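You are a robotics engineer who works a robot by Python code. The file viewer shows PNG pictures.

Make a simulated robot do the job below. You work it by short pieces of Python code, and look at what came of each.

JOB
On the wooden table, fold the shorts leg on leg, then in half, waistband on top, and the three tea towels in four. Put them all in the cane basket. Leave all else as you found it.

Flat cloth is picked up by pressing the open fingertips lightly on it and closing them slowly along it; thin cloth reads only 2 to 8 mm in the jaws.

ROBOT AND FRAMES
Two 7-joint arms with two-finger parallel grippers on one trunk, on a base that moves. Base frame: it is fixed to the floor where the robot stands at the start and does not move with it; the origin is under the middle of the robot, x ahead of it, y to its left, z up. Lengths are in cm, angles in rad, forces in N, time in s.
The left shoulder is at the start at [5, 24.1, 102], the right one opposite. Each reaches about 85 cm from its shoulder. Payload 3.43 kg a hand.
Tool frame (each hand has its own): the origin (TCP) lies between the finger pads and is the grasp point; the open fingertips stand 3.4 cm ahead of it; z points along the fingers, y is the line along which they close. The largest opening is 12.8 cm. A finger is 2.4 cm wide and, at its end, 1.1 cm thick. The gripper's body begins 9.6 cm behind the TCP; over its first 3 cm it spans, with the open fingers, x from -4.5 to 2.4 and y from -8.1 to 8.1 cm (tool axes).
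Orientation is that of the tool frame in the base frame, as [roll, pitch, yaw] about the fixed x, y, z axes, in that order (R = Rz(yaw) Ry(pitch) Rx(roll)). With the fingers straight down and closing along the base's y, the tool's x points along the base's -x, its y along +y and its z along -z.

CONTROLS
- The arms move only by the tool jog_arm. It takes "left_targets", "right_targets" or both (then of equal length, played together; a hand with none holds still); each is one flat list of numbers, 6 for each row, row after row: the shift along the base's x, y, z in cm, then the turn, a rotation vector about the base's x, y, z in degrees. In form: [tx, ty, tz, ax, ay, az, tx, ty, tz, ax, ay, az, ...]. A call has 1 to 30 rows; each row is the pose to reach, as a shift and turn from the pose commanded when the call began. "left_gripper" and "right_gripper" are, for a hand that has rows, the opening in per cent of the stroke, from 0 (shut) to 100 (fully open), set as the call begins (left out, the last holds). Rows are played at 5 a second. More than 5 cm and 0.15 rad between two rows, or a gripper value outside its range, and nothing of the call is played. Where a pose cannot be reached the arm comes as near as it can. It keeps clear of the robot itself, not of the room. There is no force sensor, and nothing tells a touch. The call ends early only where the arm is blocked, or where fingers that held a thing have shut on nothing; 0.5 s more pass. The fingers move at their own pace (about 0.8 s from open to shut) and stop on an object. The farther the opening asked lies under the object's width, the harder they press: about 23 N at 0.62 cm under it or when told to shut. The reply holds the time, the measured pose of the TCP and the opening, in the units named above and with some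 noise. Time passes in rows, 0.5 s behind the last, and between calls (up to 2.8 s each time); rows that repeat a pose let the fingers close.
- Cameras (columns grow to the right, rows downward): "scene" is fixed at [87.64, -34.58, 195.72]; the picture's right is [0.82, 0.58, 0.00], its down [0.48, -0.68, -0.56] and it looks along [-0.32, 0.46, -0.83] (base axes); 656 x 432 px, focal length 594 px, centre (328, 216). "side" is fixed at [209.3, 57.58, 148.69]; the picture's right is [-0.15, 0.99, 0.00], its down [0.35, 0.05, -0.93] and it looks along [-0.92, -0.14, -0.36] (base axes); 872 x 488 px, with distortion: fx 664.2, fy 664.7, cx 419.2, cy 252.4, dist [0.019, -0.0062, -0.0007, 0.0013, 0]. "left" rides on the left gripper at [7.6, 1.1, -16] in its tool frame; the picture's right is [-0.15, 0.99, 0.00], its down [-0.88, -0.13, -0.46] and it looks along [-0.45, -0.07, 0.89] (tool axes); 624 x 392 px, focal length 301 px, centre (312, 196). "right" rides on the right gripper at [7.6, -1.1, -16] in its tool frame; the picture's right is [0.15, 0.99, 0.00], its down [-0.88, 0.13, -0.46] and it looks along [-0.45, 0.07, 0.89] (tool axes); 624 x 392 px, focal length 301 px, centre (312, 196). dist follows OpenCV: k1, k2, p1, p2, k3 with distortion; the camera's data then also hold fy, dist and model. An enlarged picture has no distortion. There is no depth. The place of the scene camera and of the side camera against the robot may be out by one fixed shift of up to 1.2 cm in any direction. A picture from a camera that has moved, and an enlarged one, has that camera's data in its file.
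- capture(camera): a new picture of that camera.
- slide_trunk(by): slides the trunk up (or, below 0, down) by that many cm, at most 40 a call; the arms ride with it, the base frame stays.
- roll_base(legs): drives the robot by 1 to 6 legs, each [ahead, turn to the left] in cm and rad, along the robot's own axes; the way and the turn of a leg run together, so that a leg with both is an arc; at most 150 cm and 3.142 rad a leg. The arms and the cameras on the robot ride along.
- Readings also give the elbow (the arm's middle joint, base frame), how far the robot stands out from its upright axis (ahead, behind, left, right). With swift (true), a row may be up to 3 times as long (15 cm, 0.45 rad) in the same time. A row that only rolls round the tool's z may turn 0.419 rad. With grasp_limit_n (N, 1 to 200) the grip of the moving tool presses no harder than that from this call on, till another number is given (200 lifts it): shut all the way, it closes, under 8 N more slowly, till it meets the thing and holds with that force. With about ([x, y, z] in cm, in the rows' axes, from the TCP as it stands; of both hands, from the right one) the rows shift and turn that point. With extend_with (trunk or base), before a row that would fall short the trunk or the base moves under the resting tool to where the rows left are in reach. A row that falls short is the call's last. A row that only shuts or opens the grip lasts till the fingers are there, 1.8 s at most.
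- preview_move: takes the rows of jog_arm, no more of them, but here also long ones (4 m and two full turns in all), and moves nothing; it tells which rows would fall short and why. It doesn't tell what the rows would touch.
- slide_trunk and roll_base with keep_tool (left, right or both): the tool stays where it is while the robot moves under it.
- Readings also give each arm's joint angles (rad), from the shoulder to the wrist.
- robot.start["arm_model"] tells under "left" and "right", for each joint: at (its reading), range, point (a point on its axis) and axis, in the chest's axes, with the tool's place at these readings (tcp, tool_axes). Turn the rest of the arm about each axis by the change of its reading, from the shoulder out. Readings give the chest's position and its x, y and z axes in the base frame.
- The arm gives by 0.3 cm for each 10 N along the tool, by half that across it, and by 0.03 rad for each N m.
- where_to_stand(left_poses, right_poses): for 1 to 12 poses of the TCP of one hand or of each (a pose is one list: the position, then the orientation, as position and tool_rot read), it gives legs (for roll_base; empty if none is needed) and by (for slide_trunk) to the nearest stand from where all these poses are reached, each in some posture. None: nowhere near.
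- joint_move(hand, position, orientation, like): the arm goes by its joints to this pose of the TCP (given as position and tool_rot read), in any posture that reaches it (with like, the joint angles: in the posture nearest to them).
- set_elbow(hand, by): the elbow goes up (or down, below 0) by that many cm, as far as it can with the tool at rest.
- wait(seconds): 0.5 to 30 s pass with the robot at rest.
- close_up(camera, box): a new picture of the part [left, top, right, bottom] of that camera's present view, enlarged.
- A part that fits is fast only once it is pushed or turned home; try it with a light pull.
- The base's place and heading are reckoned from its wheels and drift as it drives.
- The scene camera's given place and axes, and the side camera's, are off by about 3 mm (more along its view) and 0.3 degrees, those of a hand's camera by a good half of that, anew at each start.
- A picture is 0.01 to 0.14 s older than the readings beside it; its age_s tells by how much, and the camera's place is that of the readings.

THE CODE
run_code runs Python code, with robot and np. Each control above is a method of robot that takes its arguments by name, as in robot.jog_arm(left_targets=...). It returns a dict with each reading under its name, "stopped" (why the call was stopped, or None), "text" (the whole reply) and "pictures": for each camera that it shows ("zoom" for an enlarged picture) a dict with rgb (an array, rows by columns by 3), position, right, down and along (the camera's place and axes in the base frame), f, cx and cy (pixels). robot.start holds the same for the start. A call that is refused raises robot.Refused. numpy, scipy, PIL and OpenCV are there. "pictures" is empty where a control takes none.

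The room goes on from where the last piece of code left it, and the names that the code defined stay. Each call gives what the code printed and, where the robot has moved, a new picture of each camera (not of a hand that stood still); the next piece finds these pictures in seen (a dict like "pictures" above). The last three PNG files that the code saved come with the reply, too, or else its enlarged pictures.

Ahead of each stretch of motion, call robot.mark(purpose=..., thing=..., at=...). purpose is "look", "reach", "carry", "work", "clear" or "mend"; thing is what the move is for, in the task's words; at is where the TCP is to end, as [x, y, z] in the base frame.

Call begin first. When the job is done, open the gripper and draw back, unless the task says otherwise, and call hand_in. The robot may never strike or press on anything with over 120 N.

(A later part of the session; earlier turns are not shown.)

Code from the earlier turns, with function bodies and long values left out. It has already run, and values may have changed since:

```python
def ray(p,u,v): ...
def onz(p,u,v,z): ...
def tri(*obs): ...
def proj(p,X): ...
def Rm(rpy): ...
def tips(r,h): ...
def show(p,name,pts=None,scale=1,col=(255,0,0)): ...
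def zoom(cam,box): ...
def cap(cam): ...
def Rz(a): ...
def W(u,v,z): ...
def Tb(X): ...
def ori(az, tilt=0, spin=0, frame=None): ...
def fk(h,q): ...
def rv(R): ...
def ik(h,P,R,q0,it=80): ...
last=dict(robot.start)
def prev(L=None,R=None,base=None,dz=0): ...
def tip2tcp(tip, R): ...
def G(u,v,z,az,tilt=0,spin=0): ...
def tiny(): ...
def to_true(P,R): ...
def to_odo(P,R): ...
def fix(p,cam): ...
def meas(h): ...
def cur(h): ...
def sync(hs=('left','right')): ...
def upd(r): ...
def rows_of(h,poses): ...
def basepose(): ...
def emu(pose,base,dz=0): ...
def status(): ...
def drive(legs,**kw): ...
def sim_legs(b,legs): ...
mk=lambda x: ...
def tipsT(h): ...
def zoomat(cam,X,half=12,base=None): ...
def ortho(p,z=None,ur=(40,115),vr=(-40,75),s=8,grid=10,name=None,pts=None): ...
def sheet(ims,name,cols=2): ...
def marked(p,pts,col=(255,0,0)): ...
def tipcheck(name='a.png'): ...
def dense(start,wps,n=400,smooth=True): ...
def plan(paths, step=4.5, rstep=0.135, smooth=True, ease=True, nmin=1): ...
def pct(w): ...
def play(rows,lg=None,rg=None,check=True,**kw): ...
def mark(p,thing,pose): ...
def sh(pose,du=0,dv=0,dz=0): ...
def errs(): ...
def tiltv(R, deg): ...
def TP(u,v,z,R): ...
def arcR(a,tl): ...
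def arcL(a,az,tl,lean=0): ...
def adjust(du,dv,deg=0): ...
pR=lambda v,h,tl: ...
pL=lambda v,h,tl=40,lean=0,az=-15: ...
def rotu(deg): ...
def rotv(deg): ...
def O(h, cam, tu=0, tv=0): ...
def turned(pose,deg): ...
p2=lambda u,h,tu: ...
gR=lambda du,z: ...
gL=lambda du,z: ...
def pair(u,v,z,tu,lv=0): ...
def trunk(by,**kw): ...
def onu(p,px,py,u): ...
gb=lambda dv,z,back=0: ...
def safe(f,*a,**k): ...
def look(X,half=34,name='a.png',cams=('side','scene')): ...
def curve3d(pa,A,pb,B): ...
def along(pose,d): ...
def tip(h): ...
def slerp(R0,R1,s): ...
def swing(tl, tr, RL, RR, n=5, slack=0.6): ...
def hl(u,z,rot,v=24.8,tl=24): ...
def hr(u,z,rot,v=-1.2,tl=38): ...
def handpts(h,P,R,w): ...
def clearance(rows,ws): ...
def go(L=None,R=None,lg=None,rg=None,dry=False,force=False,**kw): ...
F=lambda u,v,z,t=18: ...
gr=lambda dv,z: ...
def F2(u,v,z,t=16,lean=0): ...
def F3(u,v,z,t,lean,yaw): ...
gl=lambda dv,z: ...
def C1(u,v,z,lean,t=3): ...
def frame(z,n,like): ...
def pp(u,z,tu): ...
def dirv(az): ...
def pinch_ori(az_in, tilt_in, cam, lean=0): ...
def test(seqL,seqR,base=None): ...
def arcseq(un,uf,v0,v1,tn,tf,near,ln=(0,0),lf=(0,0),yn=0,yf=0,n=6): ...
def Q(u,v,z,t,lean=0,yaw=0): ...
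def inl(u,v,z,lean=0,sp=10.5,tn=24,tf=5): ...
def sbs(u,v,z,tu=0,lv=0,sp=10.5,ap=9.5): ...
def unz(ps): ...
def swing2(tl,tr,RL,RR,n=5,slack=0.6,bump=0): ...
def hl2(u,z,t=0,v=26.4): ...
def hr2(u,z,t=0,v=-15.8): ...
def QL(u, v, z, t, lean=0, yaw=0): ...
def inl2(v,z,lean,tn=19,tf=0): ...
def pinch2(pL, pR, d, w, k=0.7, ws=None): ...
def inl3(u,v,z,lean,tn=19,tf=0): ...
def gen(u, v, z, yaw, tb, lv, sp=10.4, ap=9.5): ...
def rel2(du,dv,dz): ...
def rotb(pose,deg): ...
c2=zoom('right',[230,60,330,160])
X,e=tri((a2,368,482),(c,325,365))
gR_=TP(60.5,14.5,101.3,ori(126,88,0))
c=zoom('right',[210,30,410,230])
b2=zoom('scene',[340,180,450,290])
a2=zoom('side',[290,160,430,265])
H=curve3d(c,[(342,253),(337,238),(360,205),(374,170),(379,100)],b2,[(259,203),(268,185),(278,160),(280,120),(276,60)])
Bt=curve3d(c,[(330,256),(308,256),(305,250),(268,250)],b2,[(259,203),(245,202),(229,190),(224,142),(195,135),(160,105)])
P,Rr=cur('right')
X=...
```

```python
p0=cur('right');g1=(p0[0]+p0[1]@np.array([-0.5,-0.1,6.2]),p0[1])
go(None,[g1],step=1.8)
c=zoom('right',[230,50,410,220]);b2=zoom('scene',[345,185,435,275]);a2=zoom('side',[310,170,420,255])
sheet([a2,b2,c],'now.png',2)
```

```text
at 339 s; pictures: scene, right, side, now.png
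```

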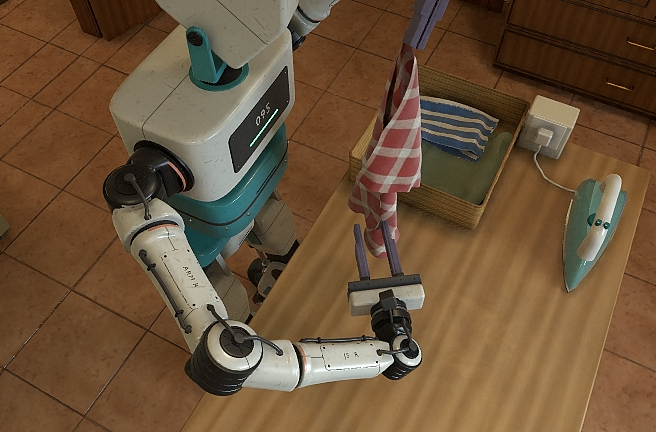

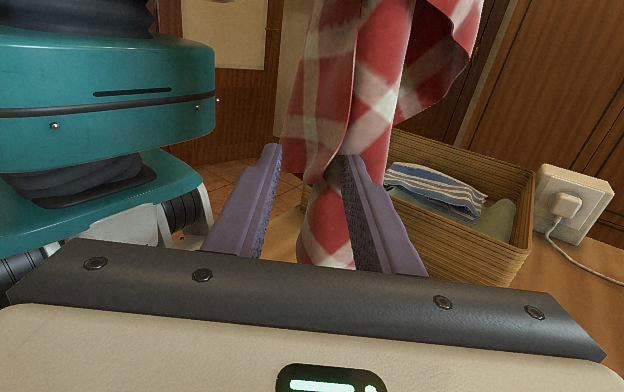

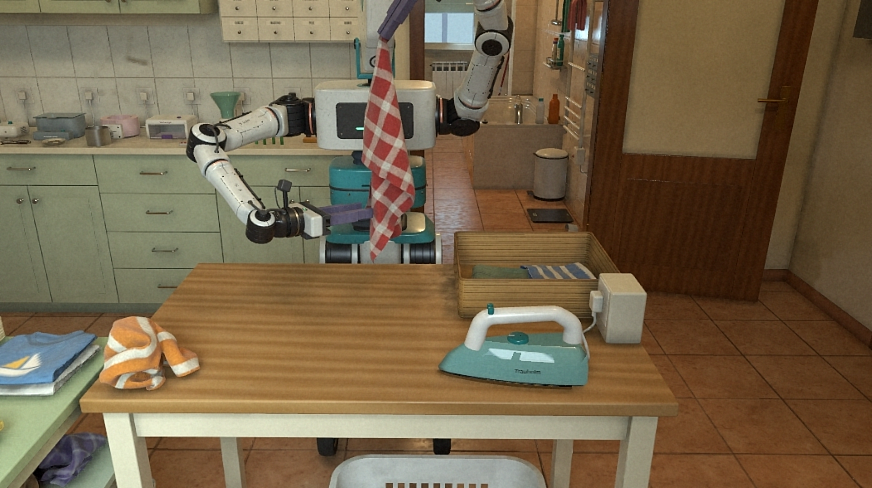

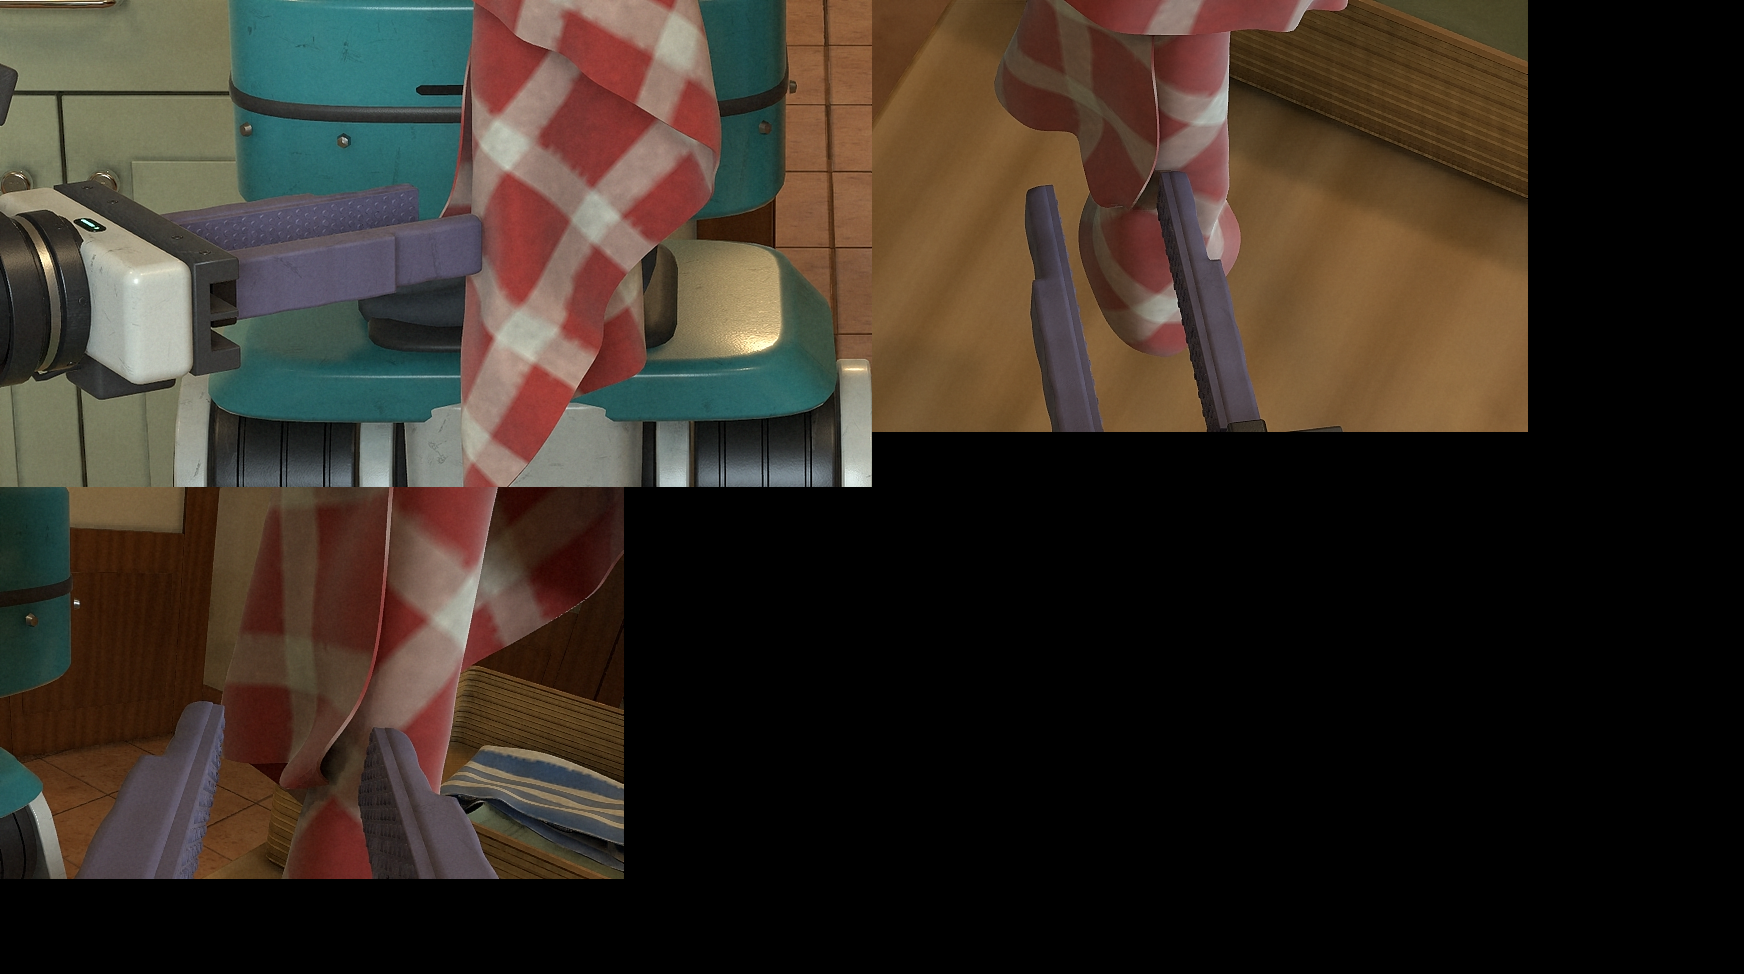

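```python
p0=cur('right');g2=(p0[0]+p0[1]@np.array([0.1,-0.3,0.3]),p0[1])
go(None,[g2],rg=1.9,nmin=2,ease=False)
g3=(g2[0]+p0[1]@np.array([0,-0.3,1.4]),p0[1])
go(None,[g3],nmin=2,ease=False)
c=zoom('right',[230,70,400,220]);b2=zoom('scene',[345,185,425,265]);a2=zoom('side',[320,175,420,250])
sheet([a2,b2,c],'now.png',2)
```

```text
at 343 s; pictures: scene, right, side, now.png
```

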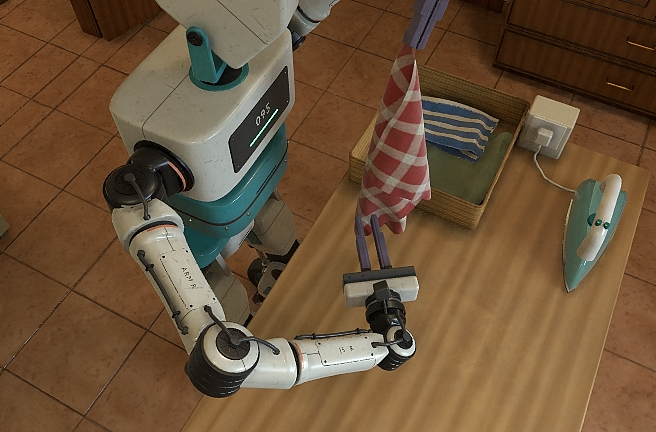

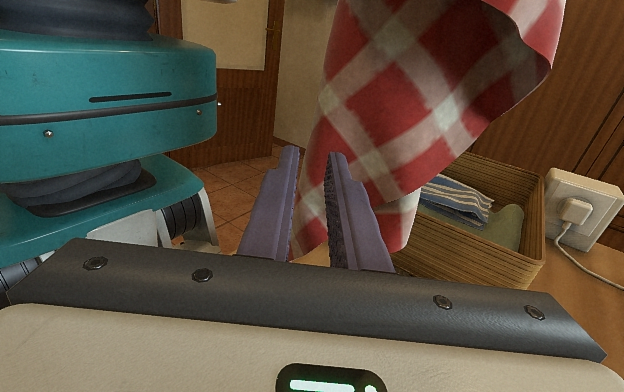

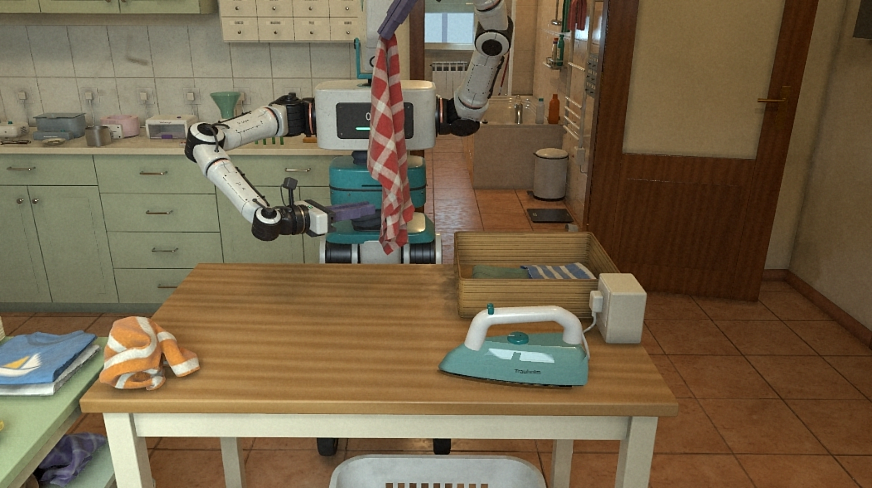

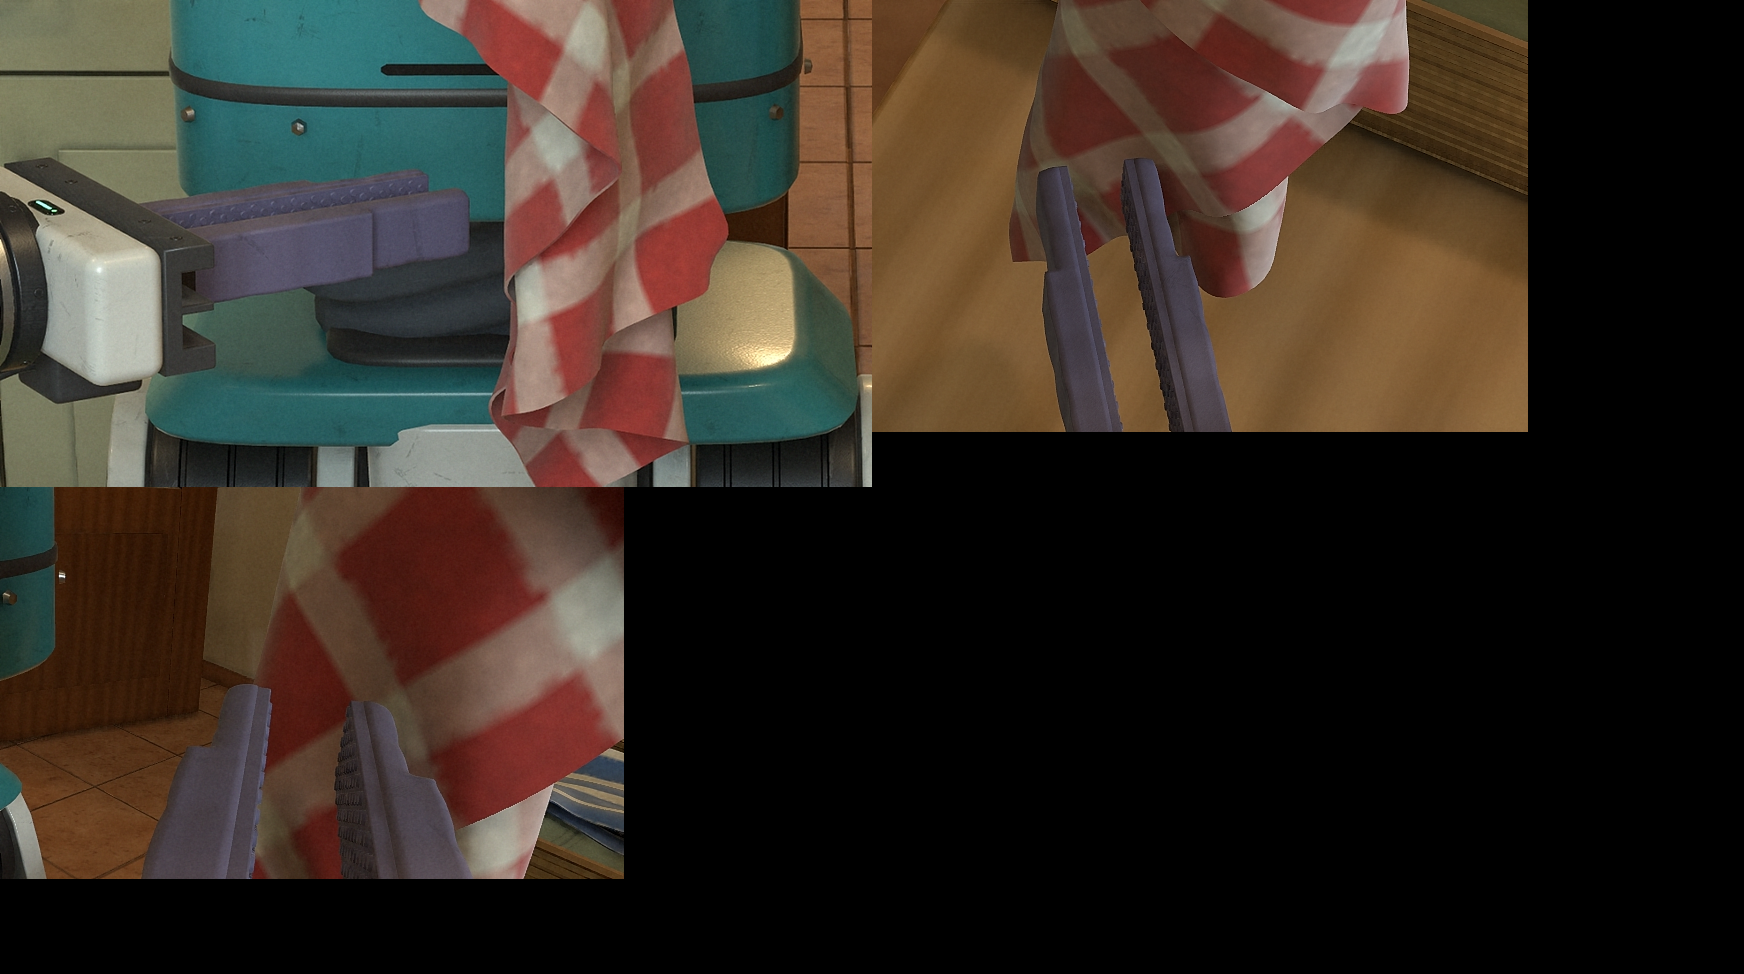

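```python
mark('mend','red tea towel, second corner',along(cur('right'),-7))
go(None,[along(cur('right'),-7)],rg=5,step=3)
ims=[]
for i in range(2):
    c=zoom('right',[190,0,450,260]);b2=zoom('scene',[335,150,455,285]);ims+=[c,b2]
    print(last.get('time'))
a2=zoom('side',[310,150,450,265])
sheet(ims+[a2],'now.png',2)
```

```text
None
None
at 345 s; pictures: scene, right, side, now.png
```

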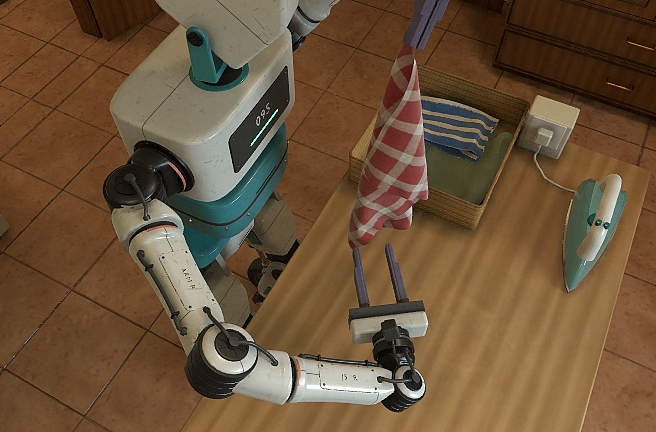

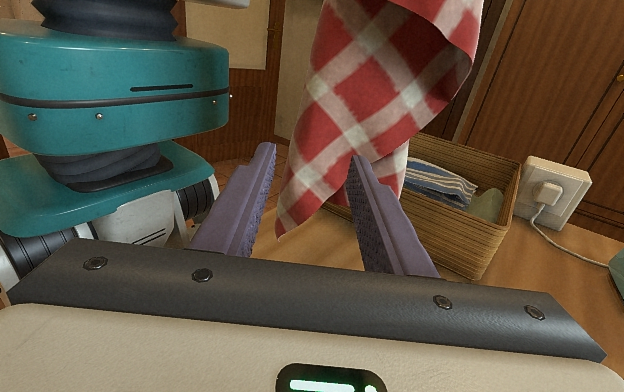

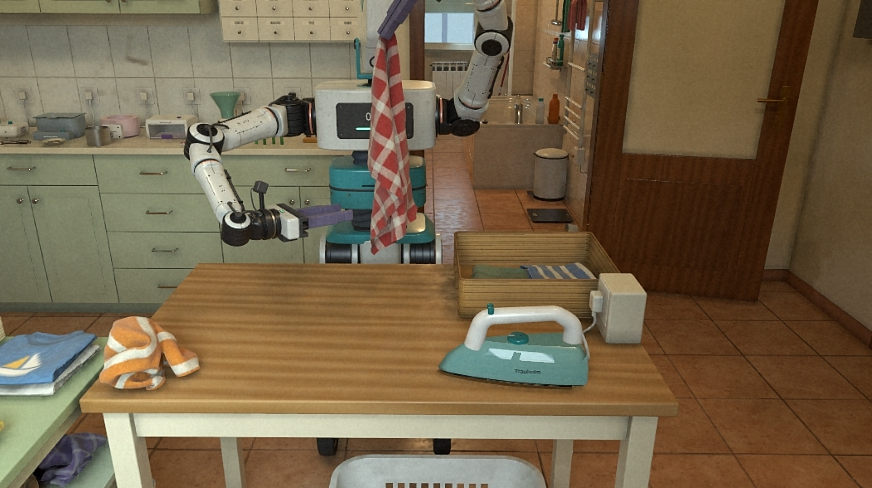

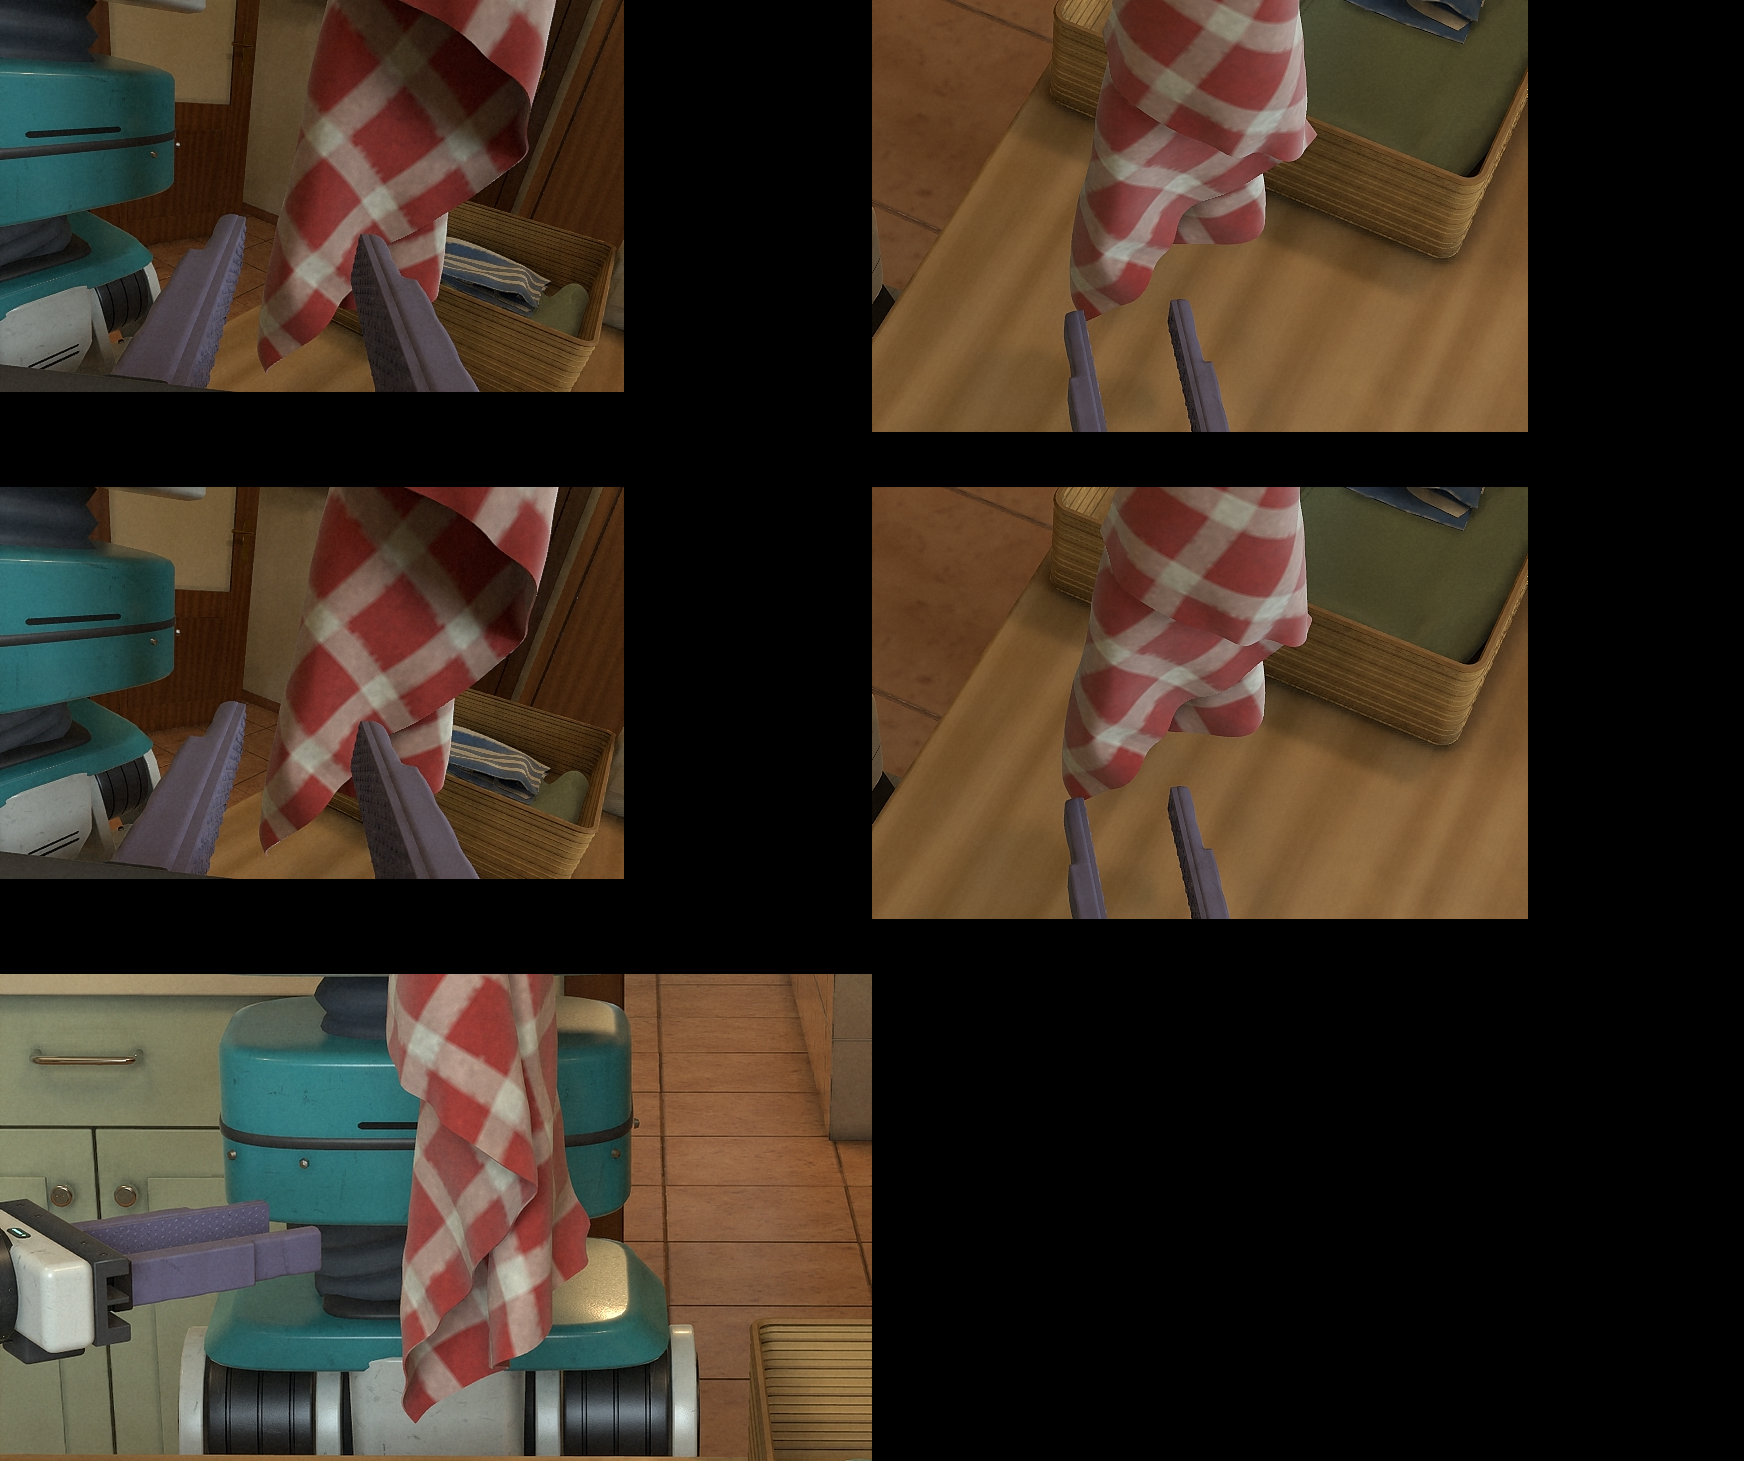

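```python
a=zoom('side',[330,20,450,145]);a2=zoom('side',[330,140,450,265]);d=zoom('left',[170,90,370,250]);b=zoom('scene',[350,20,470,150])
sheet([a,b,a2,d],'now.png',2)
```

```text
at 348 s; pictures: now.png
```

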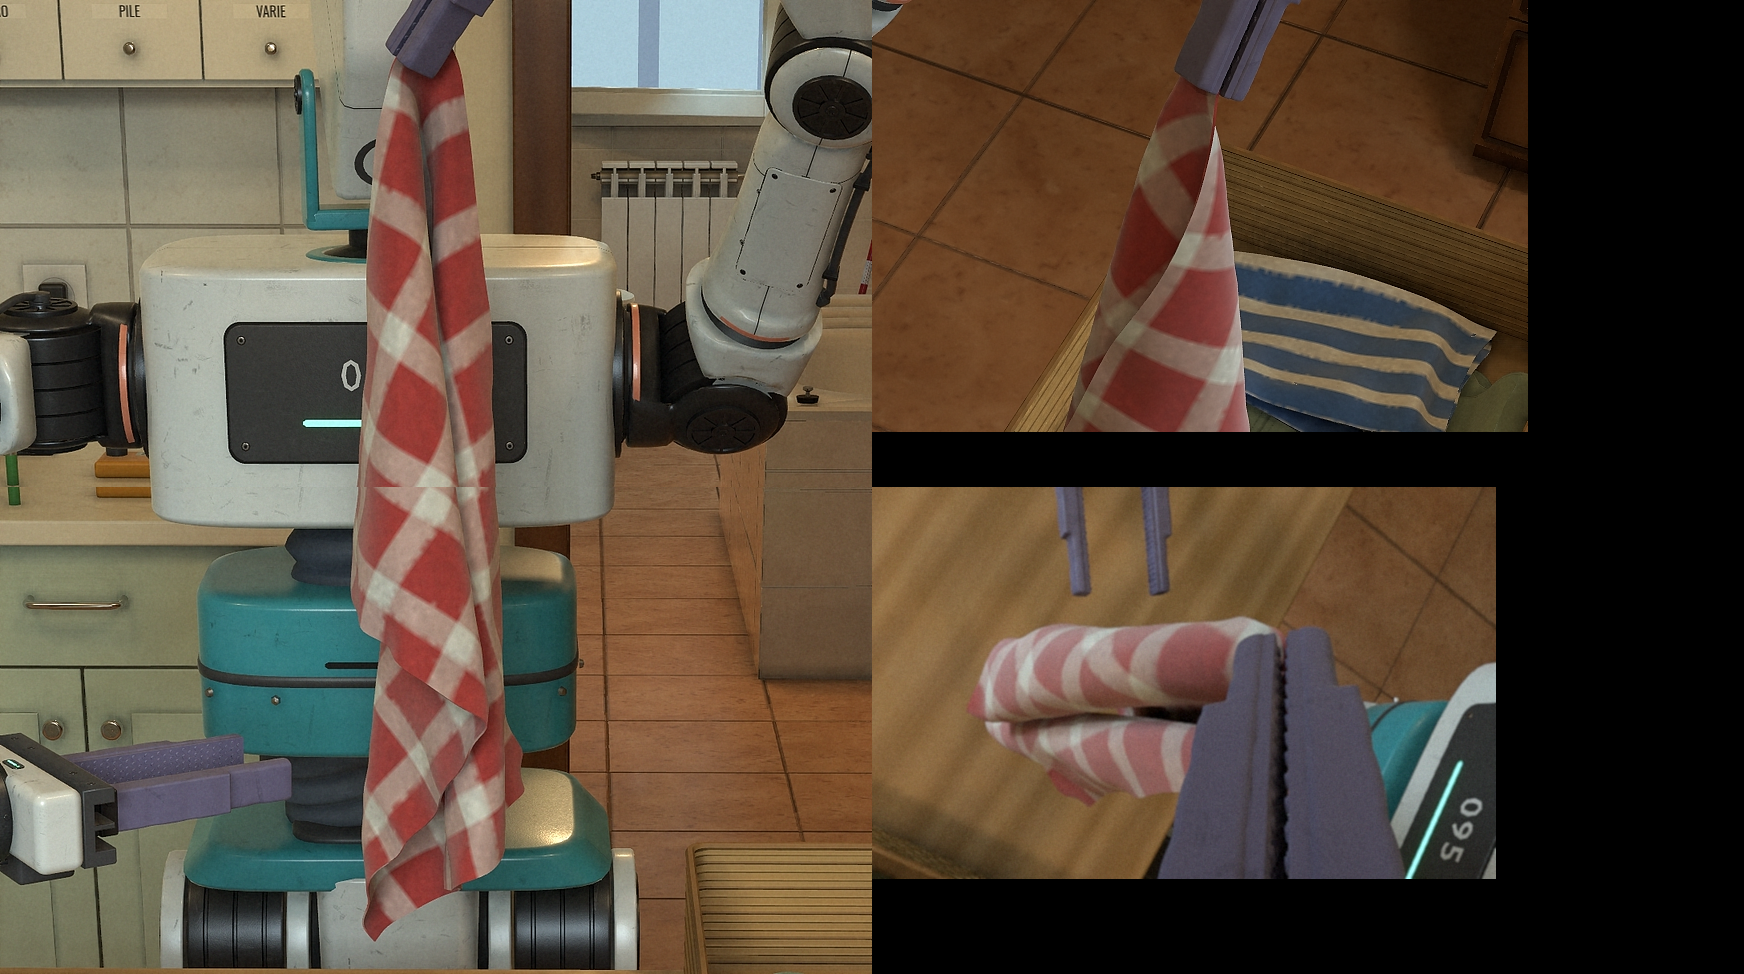

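```python
L=[TP(63.5,19,141,ori(-95,36,260)),TP(65,19,141,ori(-90,37,220))]
R=[TP(63,3,101,ori(108,88,0)),TP(60,0,100.8,ori(88,88,0))]
mark('mend','red tea towel, second corner',R[-1])
go(L,R,step=3,rstep=0.11)
def views():
    global c,b2,a2,d
    c=zoom('right',[190,0,450,240]);b2=zoom('scene',[335,150,465,285]);a2=zoom('side',[310,150,450,265]);d=zoom('left',[170,20,450,250])
    sheet([a2,b2,c,d],'now.png',2)
views()
```

```text
at 352 s; pictures: scene, right, left, side, now.png
```

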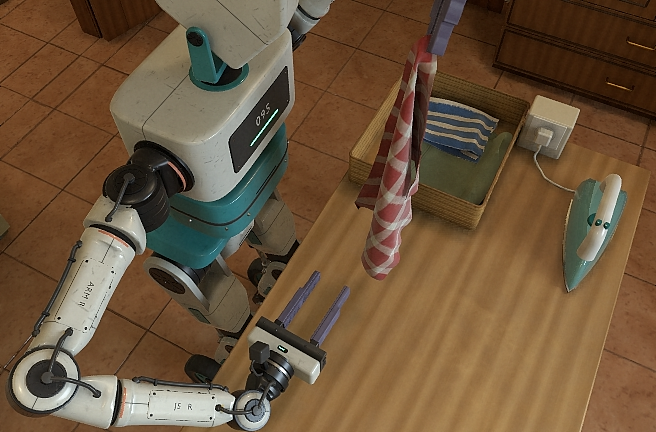

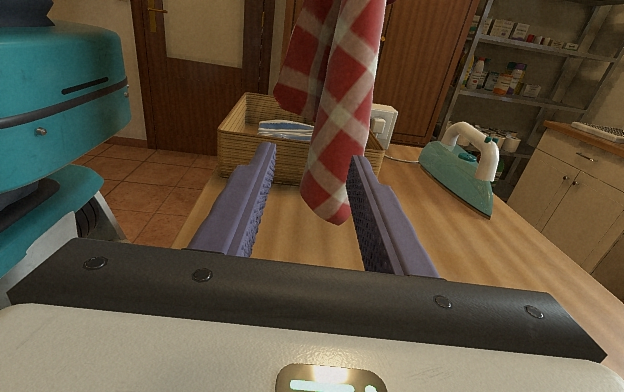

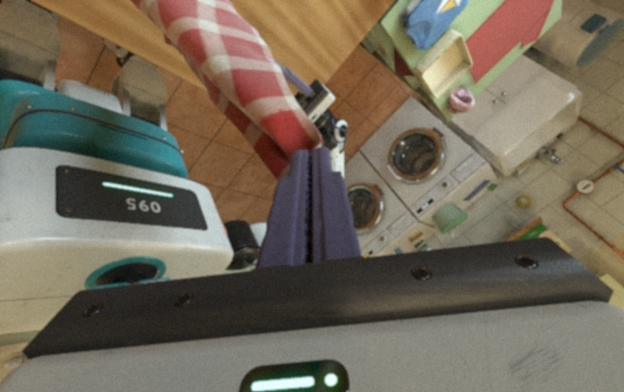

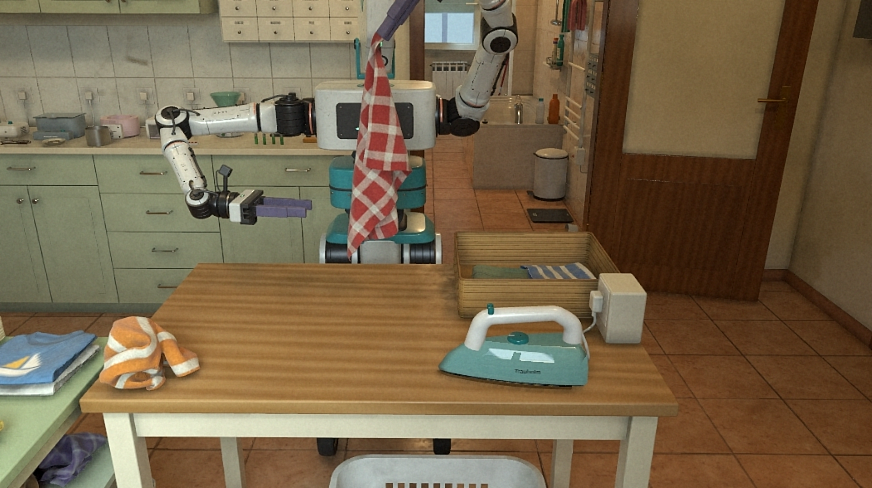

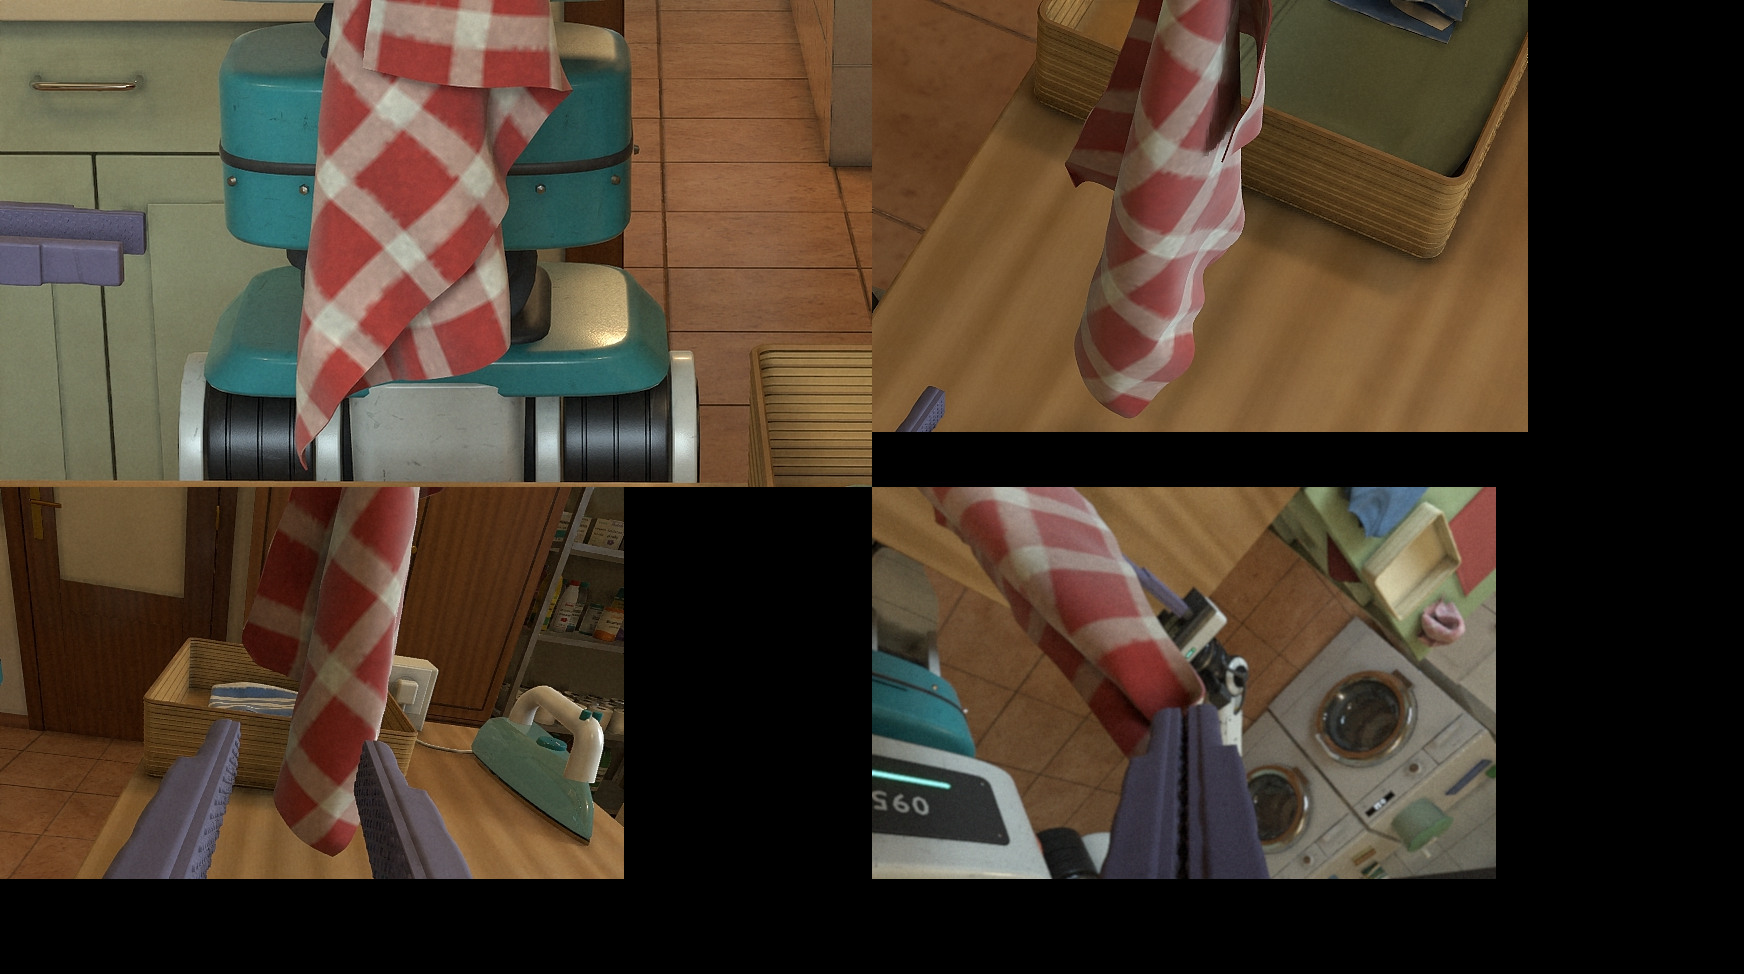

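```python
X,e=tri((b2,194,165),(c,243,155));print(Tb(X).round(1),e)
L=[TP(67,19,141,ori(-87,38,200)),TP(69,19,141,ori(-84,40,182))]
R=[TP(59.5,2,100.8,ori(73,88,0)),TP(58,5,100.8,ori(58,88,0))]
print(go(L,R,dry=True))
mark('reach','red tea towel, second corner',R[-1])
go(L,R,step=3,rstep=0.1,rg=6)
views()
```

```text
[ 56.3  17.1 101.9] [0.21, 0.21]
(7, 'every row is in reach')
at 361 s; pictures: scene, right, left, side, now.png
```

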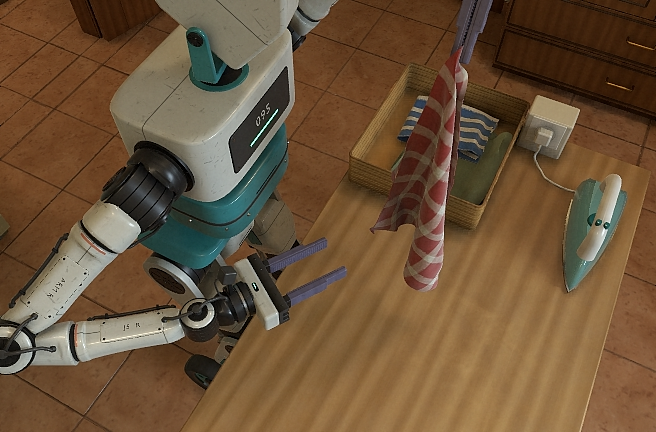

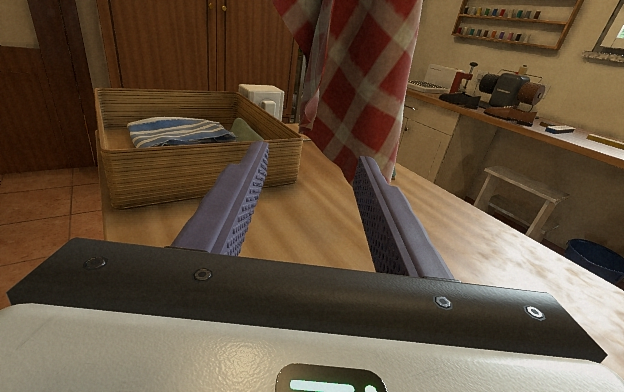

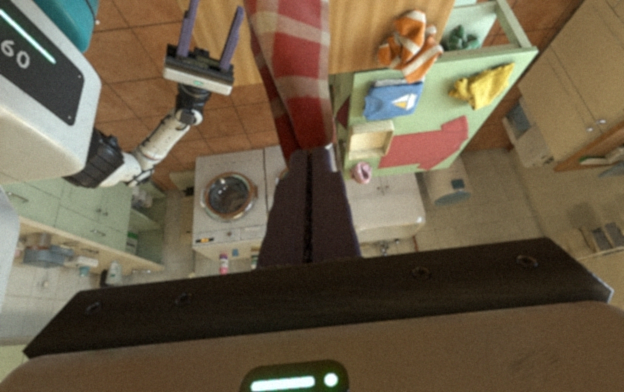

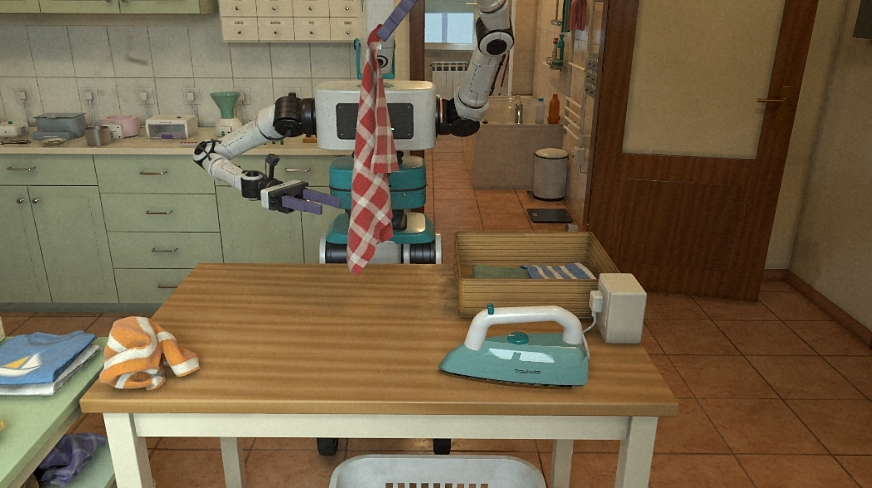

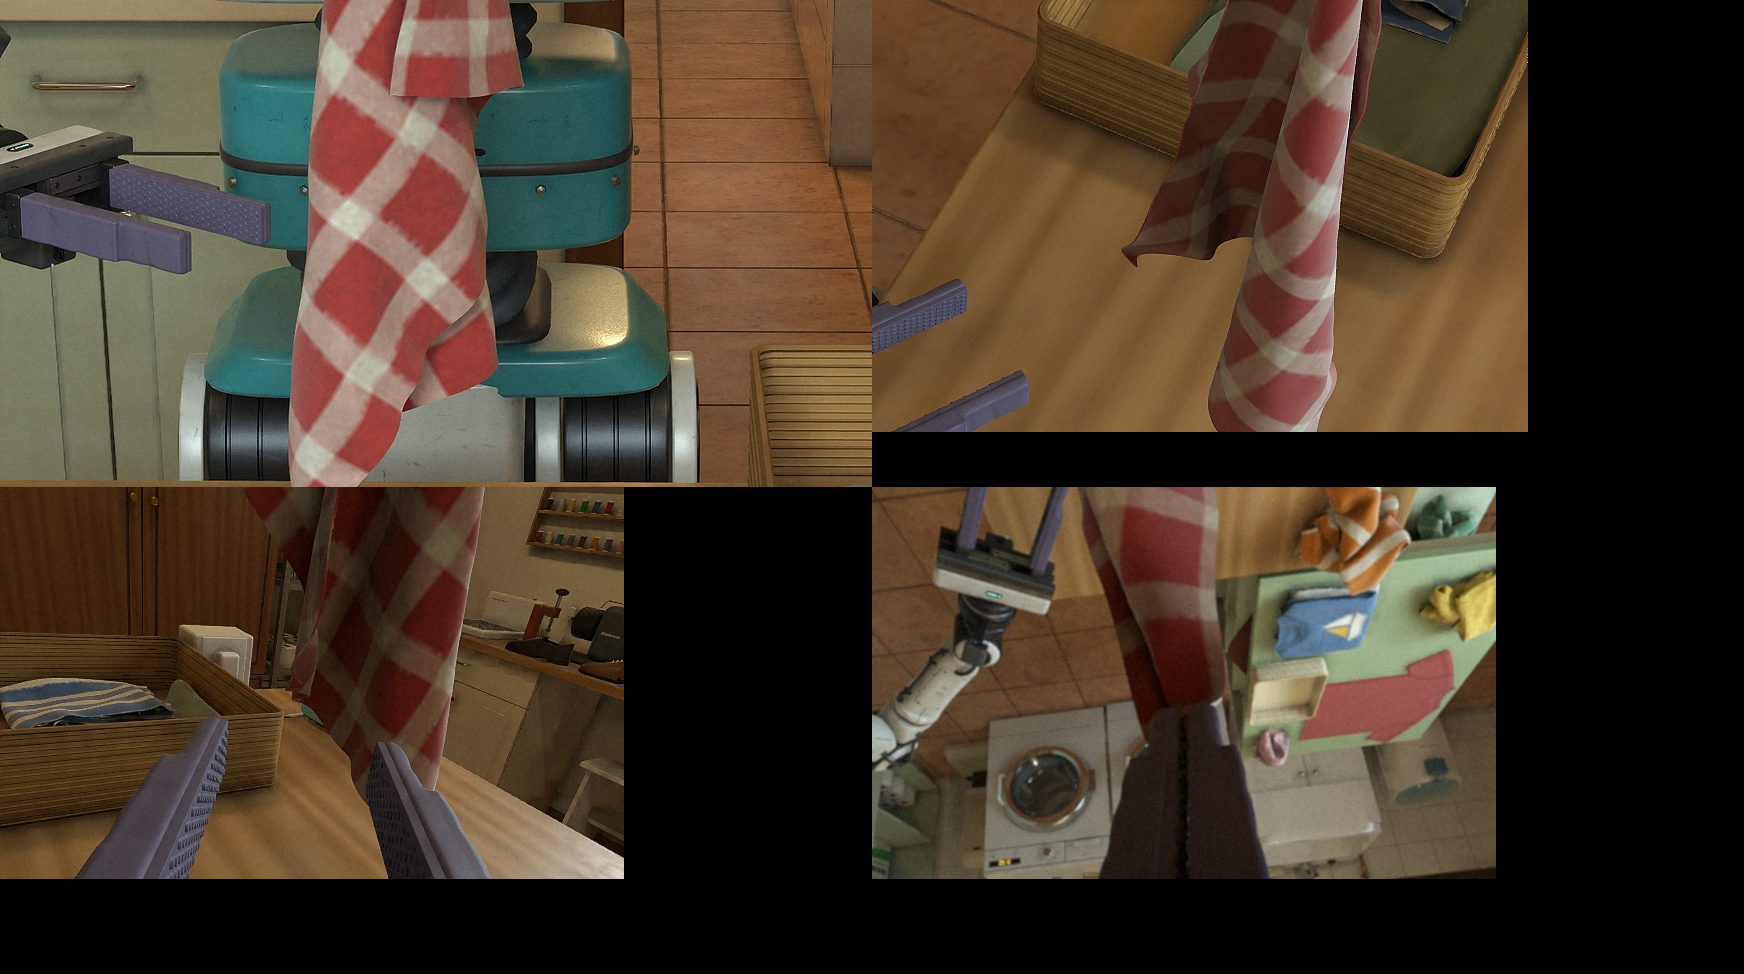

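```python
c=zoom('right',[260,60,380,180]);b2=zoom('scene',[355,190,435,255])
sheet([b2,c],'now.png',2)
```

```text
at 363 s; pictures: now.png
```

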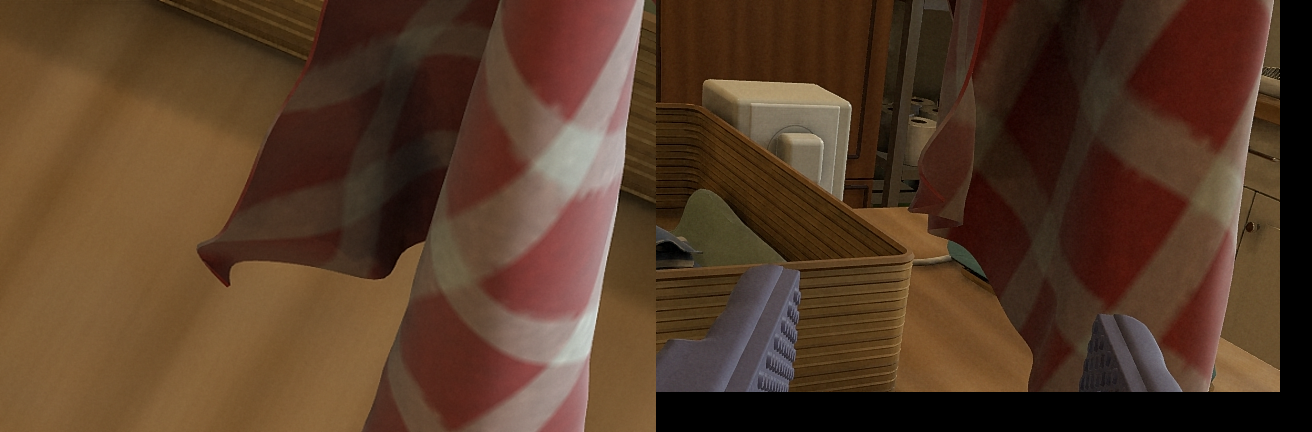

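```python
print(curve3d(b2,[(228,286),(198,246),(222,230),(262,145),(305,68)],c,[(307,222),(255,211),(265,180),(265,155),(290,115),(315,75),(325,0)]).round(1))
print(curve3d(b2,[(228,286),(235,262),(300,265),(385,278)],c,[(307,222),(255,211),(275,215),(274,232),(295,242),(325,268)]).round(1))
for p in((307,222),(255,211),(274,232)): 
    X,e=tri((b2,228,286),(c,*p));print(Tb(X).round(1),e)
    X,e=tri((b2,198,246),(c,*p));print(Tb(X).round(1),e)
```

```text
[[ 62.7  13.2 100.8   0. ]
 [ 61.8  12.6 103.1   0. ]
 [ 62.6  12.2 105.    0. ]
 [ 63.2  13.7 106.9   0.8]
 [ 63.8  15.8 107.1   2.4]]
[[ 62.7  13.2 100.8   0. ]
 [ 62.5  14.1 100.7   0. ]
 [ 64.1  15.3 100.1   0. ]
 [ 66.2  17.   98.5   0. ]]
[ 63.   12.7 101.1] [0.4, 0.4]
[ 62.3  12.6 101.6] [1.06, 1.06]
[ 62.4  13.5 100.7] [0.28, 0.28]
[ 61.7  13.5 101.2] [0.4, 0.4]
[ 62.7  13.4 100.4] [0.13, 0.13]
[ 61.9  13.3 100.9] [0.8, 0.8]
at 363 s; pictures: none, as the robot has not moved
```

```python
gR_=TP(64.3,15.6,101.5,ori(53,80,0))
mark('reach','red tea towel, second corner',gR_)
go(None,[along(gR_,-6),gR_],step=3)
c=zoom('right',[220,50,420,240]);b2=zoom('scene',[335,180,435,265])
sheet([b2,c],'now.png',2)
```

```text
Traceback (most recent call last):
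  File "code166", line 3, in <module>
    go(None,[along(gR_,-6),gR_],step=3)
    ~~^^^^^^^^^^^^^^^^^^^^^^^^^^^^^^^^^
  File "code59", line 37, in go
    return _go(L,R,lg=lg,rg=rg,dry=dry,**kw)
  File "code13", line 49, in go
    return play(rows,lg,rg,check,**kw)
  File "code13", line 33, in play
    if 'every row is in reach' not in t: raise RuntimeError('preview: '+t)
                                         ^^^^^^^^^^^^^^^^^^^^^^^^^^^^^^^^^
RuntimeError: preview: right hand would fall short: row 1, 2, 3, 4, 5, 6 (row 1: joint 4 at its end (1 is at the shoulder); short by 0.8 cm and 0.017 rad; another posture of the arm reaches the last pose; with extend_with the robot looks for a place from which the rows are in reach)
at 363 s; pictures: scene, side
```

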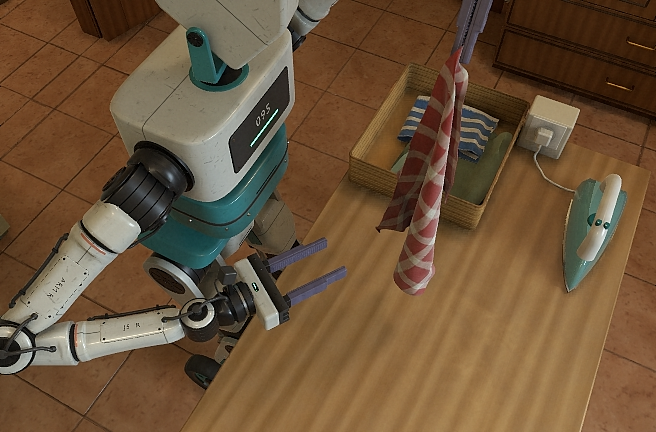

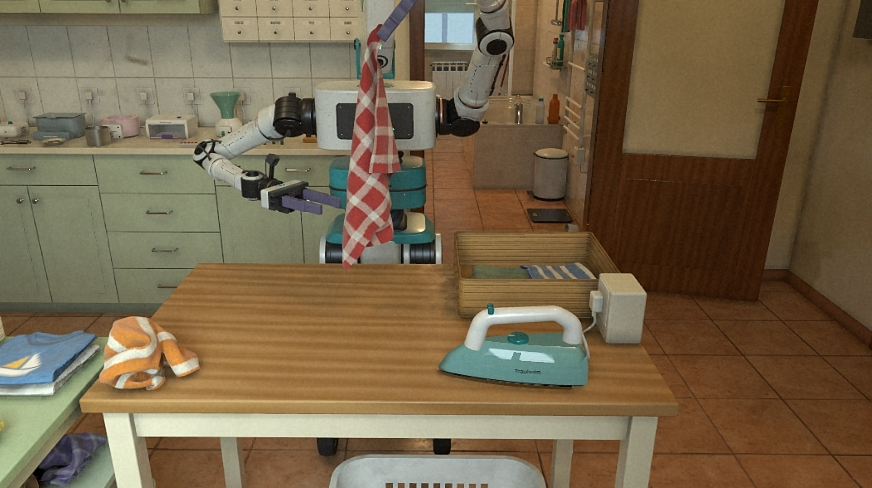

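```python
gR_=TP(64.1,15.7,101.5,ori(59,84,0))
R=[TP(61,10.5,101.4,ori(60,88,0)),gR_]
print(go(None,R,dry=True))
go(None,R,step=3)
c=zoom('right',[220,50,420,240]);b2=zoom('scene',[335,180,435,265])
sheet([b2,c],'now.png',2)
```

```text
(4, 'every row is in reach')
at 365 s; pictures: scene, right, side, now.png
```

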